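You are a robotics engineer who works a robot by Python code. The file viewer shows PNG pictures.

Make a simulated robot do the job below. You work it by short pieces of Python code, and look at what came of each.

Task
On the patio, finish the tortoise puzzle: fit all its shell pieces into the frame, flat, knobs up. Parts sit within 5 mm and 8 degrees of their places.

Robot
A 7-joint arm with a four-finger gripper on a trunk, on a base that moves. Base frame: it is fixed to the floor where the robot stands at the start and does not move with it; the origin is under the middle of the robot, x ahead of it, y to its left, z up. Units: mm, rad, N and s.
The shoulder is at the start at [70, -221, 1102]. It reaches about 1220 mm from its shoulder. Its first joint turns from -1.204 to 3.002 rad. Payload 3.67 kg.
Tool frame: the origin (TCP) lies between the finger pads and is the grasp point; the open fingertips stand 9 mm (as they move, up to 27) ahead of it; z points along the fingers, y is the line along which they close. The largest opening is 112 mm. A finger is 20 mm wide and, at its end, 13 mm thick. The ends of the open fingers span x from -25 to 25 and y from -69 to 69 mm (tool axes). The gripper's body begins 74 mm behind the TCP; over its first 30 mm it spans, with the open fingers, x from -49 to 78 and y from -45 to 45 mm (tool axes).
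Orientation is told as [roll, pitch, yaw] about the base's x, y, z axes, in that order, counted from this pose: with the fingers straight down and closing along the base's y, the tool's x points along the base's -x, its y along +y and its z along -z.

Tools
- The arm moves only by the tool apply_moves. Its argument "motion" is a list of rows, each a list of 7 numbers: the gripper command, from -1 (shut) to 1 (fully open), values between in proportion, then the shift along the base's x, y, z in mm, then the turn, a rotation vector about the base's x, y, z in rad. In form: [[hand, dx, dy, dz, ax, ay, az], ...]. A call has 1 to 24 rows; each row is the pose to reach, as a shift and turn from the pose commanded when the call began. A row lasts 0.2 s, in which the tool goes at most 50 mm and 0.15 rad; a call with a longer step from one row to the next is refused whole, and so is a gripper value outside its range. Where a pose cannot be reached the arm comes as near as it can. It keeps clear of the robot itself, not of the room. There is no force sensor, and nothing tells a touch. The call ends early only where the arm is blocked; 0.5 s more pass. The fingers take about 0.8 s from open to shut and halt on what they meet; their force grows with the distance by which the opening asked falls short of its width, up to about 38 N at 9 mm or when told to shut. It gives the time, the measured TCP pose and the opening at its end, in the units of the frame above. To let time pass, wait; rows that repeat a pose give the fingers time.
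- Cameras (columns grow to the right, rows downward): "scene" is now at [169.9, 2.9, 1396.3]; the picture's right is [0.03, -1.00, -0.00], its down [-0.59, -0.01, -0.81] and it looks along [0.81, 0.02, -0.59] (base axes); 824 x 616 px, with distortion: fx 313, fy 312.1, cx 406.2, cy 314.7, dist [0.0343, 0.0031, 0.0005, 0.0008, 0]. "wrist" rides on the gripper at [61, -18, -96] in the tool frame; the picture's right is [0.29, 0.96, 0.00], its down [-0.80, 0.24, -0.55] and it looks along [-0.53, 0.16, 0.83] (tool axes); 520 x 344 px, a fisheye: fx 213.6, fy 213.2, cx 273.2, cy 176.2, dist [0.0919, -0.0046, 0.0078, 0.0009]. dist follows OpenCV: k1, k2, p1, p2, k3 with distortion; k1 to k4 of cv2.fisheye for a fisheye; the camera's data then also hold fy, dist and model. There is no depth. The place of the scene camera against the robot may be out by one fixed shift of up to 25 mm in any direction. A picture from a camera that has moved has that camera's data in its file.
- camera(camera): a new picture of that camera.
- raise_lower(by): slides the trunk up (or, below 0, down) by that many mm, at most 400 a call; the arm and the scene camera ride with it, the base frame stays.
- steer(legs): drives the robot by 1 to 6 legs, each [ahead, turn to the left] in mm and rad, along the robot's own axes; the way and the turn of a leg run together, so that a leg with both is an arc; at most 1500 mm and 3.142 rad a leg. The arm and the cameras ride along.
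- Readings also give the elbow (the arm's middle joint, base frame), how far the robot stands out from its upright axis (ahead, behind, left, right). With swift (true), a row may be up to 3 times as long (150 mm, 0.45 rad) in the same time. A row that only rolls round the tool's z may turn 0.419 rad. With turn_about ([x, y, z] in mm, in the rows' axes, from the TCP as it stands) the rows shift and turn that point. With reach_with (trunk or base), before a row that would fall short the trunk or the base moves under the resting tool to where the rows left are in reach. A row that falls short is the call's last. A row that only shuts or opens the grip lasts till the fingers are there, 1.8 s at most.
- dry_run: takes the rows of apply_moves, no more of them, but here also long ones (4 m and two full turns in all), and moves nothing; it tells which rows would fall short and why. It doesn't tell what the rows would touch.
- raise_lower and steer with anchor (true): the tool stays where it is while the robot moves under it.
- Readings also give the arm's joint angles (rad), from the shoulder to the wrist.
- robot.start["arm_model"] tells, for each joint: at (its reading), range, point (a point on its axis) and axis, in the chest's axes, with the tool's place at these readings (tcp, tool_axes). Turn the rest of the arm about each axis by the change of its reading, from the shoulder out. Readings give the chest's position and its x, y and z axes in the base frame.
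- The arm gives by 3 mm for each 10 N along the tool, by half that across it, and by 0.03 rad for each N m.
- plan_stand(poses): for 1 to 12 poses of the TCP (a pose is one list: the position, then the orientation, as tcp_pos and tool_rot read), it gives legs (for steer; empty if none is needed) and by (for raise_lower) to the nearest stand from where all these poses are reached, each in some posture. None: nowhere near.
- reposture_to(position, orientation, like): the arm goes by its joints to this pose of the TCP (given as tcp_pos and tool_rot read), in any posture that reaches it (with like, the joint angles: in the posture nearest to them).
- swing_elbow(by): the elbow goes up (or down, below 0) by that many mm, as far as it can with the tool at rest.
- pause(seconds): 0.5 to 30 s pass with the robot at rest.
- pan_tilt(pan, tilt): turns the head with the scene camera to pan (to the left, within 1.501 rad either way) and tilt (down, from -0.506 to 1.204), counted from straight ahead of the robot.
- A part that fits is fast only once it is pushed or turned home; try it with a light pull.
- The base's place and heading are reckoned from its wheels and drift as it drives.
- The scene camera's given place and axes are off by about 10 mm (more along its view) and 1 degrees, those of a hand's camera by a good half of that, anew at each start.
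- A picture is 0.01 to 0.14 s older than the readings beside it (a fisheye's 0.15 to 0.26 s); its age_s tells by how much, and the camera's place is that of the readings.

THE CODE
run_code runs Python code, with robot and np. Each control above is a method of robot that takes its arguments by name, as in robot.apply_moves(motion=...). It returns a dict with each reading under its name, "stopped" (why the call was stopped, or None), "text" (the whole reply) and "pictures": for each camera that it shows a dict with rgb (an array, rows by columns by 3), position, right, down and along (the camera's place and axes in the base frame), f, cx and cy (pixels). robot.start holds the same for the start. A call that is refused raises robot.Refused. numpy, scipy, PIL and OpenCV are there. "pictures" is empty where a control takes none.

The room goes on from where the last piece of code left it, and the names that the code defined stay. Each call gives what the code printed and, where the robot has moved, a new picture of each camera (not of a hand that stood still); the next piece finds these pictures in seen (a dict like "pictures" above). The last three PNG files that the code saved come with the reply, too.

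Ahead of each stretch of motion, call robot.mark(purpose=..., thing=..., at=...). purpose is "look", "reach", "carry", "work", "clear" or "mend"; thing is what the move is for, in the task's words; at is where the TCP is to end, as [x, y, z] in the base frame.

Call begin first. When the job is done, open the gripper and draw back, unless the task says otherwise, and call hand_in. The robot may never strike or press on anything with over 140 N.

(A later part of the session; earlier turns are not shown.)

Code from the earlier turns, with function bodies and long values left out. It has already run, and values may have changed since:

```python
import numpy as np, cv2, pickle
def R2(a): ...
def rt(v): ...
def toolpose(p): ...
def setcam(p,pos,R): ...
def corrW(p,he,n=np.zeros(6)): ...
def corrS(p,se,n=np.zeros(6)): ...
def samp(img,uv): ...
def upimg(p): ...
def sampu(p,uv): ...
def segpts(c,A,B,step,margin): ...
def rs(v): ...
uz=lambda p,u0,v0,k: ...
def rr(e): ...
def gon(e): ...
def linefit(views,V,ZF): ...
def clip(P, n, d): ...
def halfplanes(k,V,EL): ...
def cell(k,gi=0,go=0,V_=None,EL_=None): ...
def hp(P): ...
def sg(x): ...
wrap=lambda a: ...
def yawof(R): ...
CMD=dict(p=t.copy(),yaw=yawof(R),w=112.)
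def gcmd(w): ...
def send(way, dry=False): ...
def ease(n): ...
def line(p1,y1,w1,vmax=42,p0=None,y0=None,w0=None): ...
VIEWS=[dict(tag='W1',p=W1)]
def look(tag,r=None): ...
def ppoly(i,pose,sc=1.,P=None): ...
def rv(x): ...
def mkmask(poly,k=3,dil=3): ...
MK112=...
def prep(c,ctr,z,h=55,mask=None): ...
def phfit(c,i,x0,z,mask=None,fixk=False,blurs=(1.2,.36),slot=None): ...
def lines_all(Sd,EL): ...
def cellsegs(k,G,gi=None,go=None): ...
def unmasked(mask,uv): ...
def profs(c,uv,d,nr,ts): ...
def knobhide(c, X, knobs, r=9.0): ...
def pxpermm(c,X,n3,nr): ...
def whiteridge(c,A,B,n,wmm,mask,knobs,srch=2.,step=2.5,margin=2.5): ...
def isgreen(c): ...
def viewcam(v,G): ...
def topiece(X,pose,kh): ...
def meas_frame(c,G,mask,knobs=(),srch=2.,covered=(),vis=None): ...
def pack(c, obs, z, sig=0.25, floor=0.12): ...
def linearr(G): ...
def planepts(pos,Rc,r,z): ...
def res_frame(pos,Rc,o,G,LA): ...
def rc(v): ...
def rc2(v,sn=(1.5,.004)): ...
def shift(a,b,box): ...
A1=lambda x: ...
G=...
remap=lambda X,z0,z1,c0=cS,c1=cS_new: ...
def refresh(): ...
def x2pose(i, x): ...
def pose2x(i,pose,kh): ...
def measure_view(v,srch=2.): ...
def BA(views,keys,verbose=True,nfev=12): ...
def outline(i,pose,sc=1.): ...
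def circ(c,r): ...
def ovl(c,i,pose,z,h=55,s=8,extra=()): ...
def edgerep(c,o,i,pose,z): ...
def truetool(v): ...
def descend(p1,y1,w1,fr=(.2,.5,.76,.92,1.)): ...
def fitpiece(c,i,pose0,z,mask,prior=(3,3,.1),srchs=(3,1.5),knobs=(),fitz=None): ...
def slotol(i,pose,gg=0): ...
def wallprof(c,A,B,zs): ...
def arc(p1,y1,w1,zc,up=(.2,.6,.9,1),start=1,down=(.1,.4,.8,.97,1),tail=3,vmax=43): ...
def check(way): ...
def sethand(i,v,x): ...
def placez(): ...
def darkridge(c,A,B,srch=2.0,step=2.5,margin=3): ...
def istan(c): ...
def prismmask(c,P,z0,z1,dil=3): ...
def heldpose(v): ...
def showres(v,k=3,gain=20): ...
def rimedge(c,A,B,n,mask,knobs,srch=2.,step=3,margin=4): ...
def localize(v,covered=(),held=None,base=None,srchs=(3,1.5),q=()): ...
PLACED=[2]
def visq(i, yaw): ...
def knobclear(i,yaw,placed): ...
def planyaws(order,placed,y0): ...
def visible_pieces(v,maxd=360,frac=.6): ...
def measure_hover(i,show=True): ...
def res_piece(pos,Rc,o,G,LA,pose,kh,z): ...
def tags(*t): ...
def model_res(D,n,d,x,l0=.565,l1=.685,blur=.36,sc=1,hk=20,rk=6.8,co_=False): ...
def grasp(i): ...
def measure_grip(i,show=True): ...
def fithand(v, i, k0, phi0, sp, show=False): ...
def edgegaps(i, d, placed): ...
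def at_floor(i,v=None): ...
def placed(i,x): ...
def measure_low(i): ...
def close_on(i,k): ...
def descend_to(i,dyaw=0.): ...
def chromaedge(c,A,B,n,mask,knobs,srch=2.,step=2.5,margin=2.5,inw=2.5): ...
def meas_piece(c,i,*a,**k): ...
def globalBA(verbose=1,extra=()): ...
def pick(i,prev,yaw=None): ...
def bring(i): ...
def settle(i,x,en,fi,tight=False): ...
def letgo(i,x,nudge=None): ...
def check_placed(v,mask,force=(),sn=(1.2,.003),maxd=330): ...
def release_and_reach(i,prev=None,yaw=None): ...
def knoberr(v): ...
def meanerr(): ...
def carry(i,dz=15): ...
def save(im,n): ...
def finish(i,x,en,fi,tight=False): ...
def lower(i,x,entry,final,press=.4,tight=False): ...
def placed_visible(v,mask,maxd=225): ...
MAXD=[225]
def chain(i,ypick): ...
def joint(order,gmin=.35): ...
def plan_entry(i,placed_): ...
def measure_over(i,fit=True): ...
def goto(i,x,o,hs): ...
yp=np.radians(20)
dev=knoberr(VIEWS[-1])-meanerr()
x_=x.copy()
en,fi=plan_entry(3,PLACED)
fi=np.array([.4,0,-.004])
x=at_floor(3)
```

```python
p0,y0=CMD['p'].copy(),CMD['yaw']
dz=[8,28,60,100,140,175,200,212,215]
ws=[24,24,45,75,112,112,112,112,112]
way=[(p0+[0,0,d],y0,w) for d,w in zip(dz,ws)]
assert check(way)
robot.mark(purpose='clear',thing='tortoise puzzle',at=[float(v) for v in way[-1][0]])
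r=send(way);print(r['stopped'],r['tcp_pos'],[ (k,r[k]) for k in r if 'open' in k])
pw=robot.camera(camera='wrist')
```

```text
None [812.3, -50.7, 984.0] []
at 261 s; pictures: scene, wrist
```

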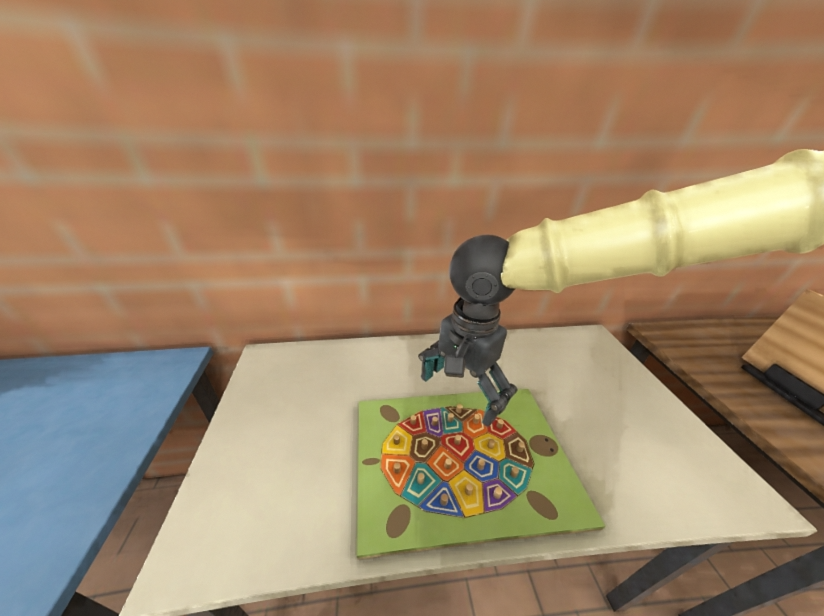

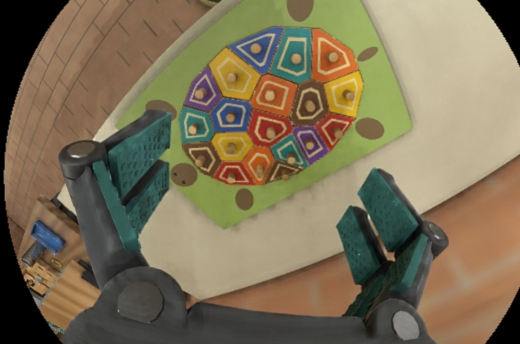

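```python
look('final',r);v=VIEWS[-1];print('width',r['gripper_width'])
MAXD[0]=600
Qb={j:G['q%d'%j].copy() for j in PLACED}
print('close-up results: max offset %.2f mm, max turn %.2f deg'%(max(np.linalg.norm(Qb[j][:2]-G['kh%d'%j]) for j in PLACED),max(abs(np.degrees(Qb[j][2])) for j in PLACED)))
try:
    check_placed(v,MK112,maxd=600)
    a=showres(v);print(a.shape)
except Exception as e:
    import traceback;traceback.print_exc()
w=v['p']['rgb'];s=robot.camera(camera='scene')['pictures']['scene']['rgb']
A=cv2.resize(np.asarray(w[10:205,165:385]).astype(np.uint8),None,fx=4,fy=4,interpolation=cv2.INTER_CUBIC)
B=cv2.resize(s[395:525,370:545],None,fx=6,fy=6,interpolation=cv2.INTER_CUBIC)
save(np.hstack([A,B]),'a.png')
```

```text
final tcp(cam) [810.72 -50.16 986.13] err [-0.76  0.2   1.26] rpy [ 0.0003  0.0012 -0.6653] yawerr 0.0020 ([812.3, -50.7, 984.0], 112.2, [2.347, 0.703, 0.948, 2.295, -1.157, -1.169, 2.077], [279.5, 11.3, 1102.4])
width 112.2
close-up results: max offset 1.32 mm, max turn 0.60 deg
placed: P1(19) [0.02 0.59] -0.2° [0.02] P2(42) [0.34 0.44] -0.2° [0.04] P3(53) [ 0.49 -0.54] -0.4° [0.07] P4(42) [ 0.88 -0.37] 0.5° [0.05] P5(73) [-0.02  0.3 ] 0.0° [0.05] P6(56) [0.42 0.42] -0.1° [0.07] P7(17) [ 0.86 -0.35] 0.6° [0.03] P8(74) [-0.28  0.52] -0.2° [0.07] P9(57) [-0.52  0.37] -0.5° [0.11] P10(61) [ 0.24 -0.37] -0.3° [0.04] P11(54) [ 0.13 -0.65] -0.1° [0.03] P12(88) [0.1  0.22] -0.3° [0.10] P13(41) [0.49 0.55] -0.5° [0.03] P14(42) [ 0.62 -0.11] -0.5° [0.03] P15(54) [0.02 0.26] 0.1° [0.06] P16(30) [0.95 0.43] -0.2° [0.07] P17(43) [ 1.08 -0.7 ] -0.5° [0.05] P18(86) [-0.31  0.62] -0.4° [0.07] P19(44) [-0.28  0.12] -0.1° [0.06]
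true-cmd [-0.16  0.38 -2.85]
(1032, 1560, 3)
at 261 s; pictures: a.png
```

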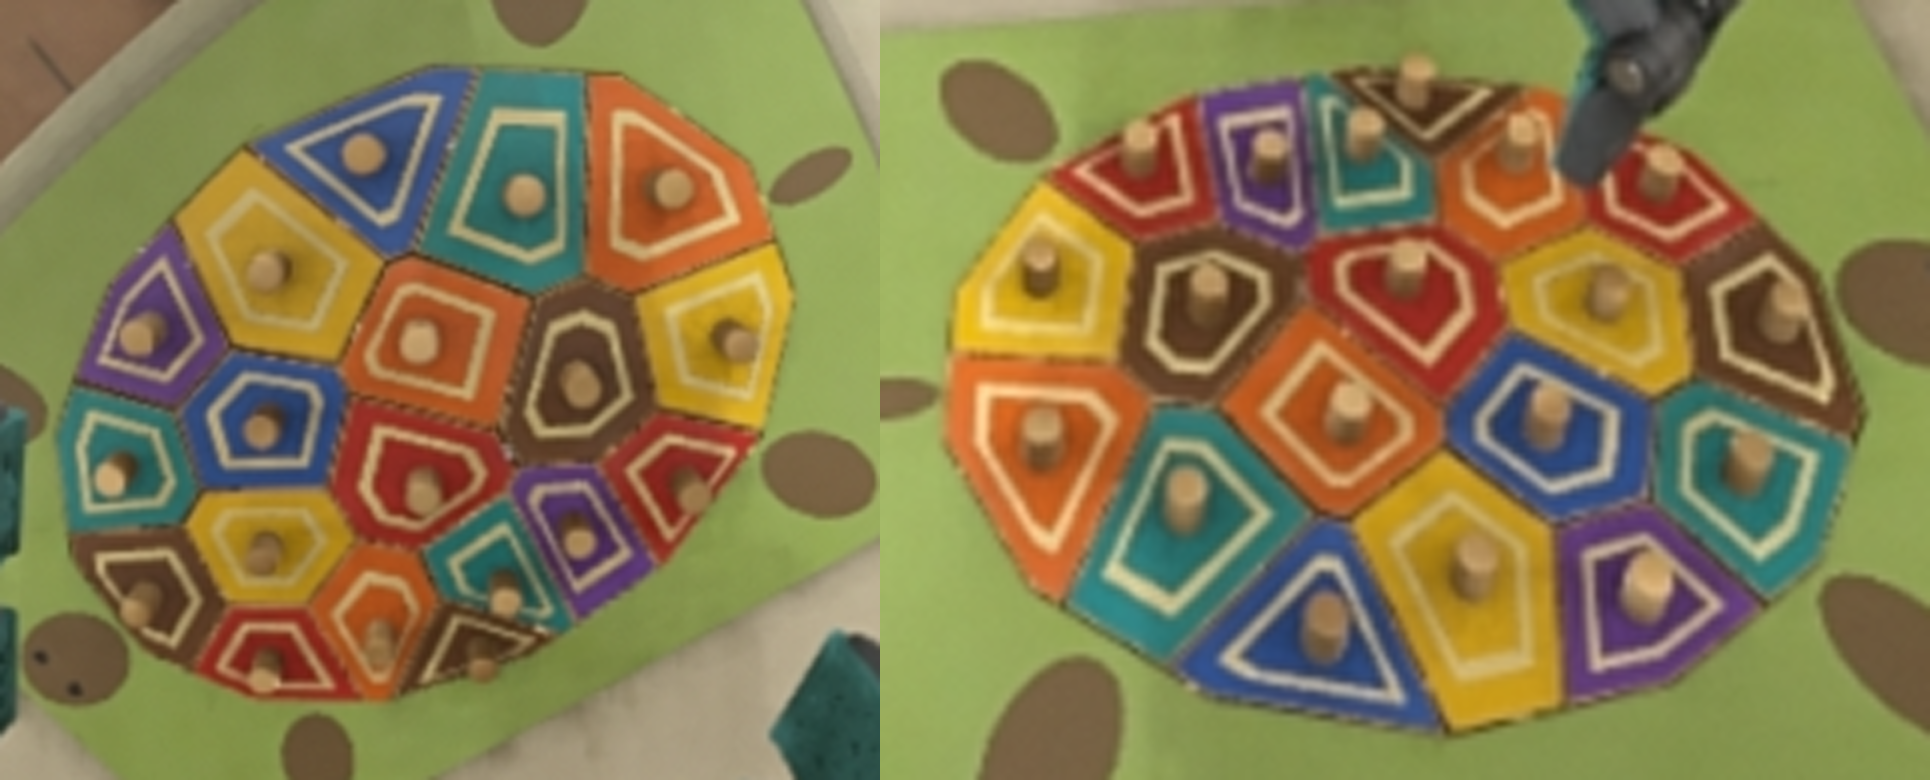

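Request:
hand_in()

```text
Handed in.
```

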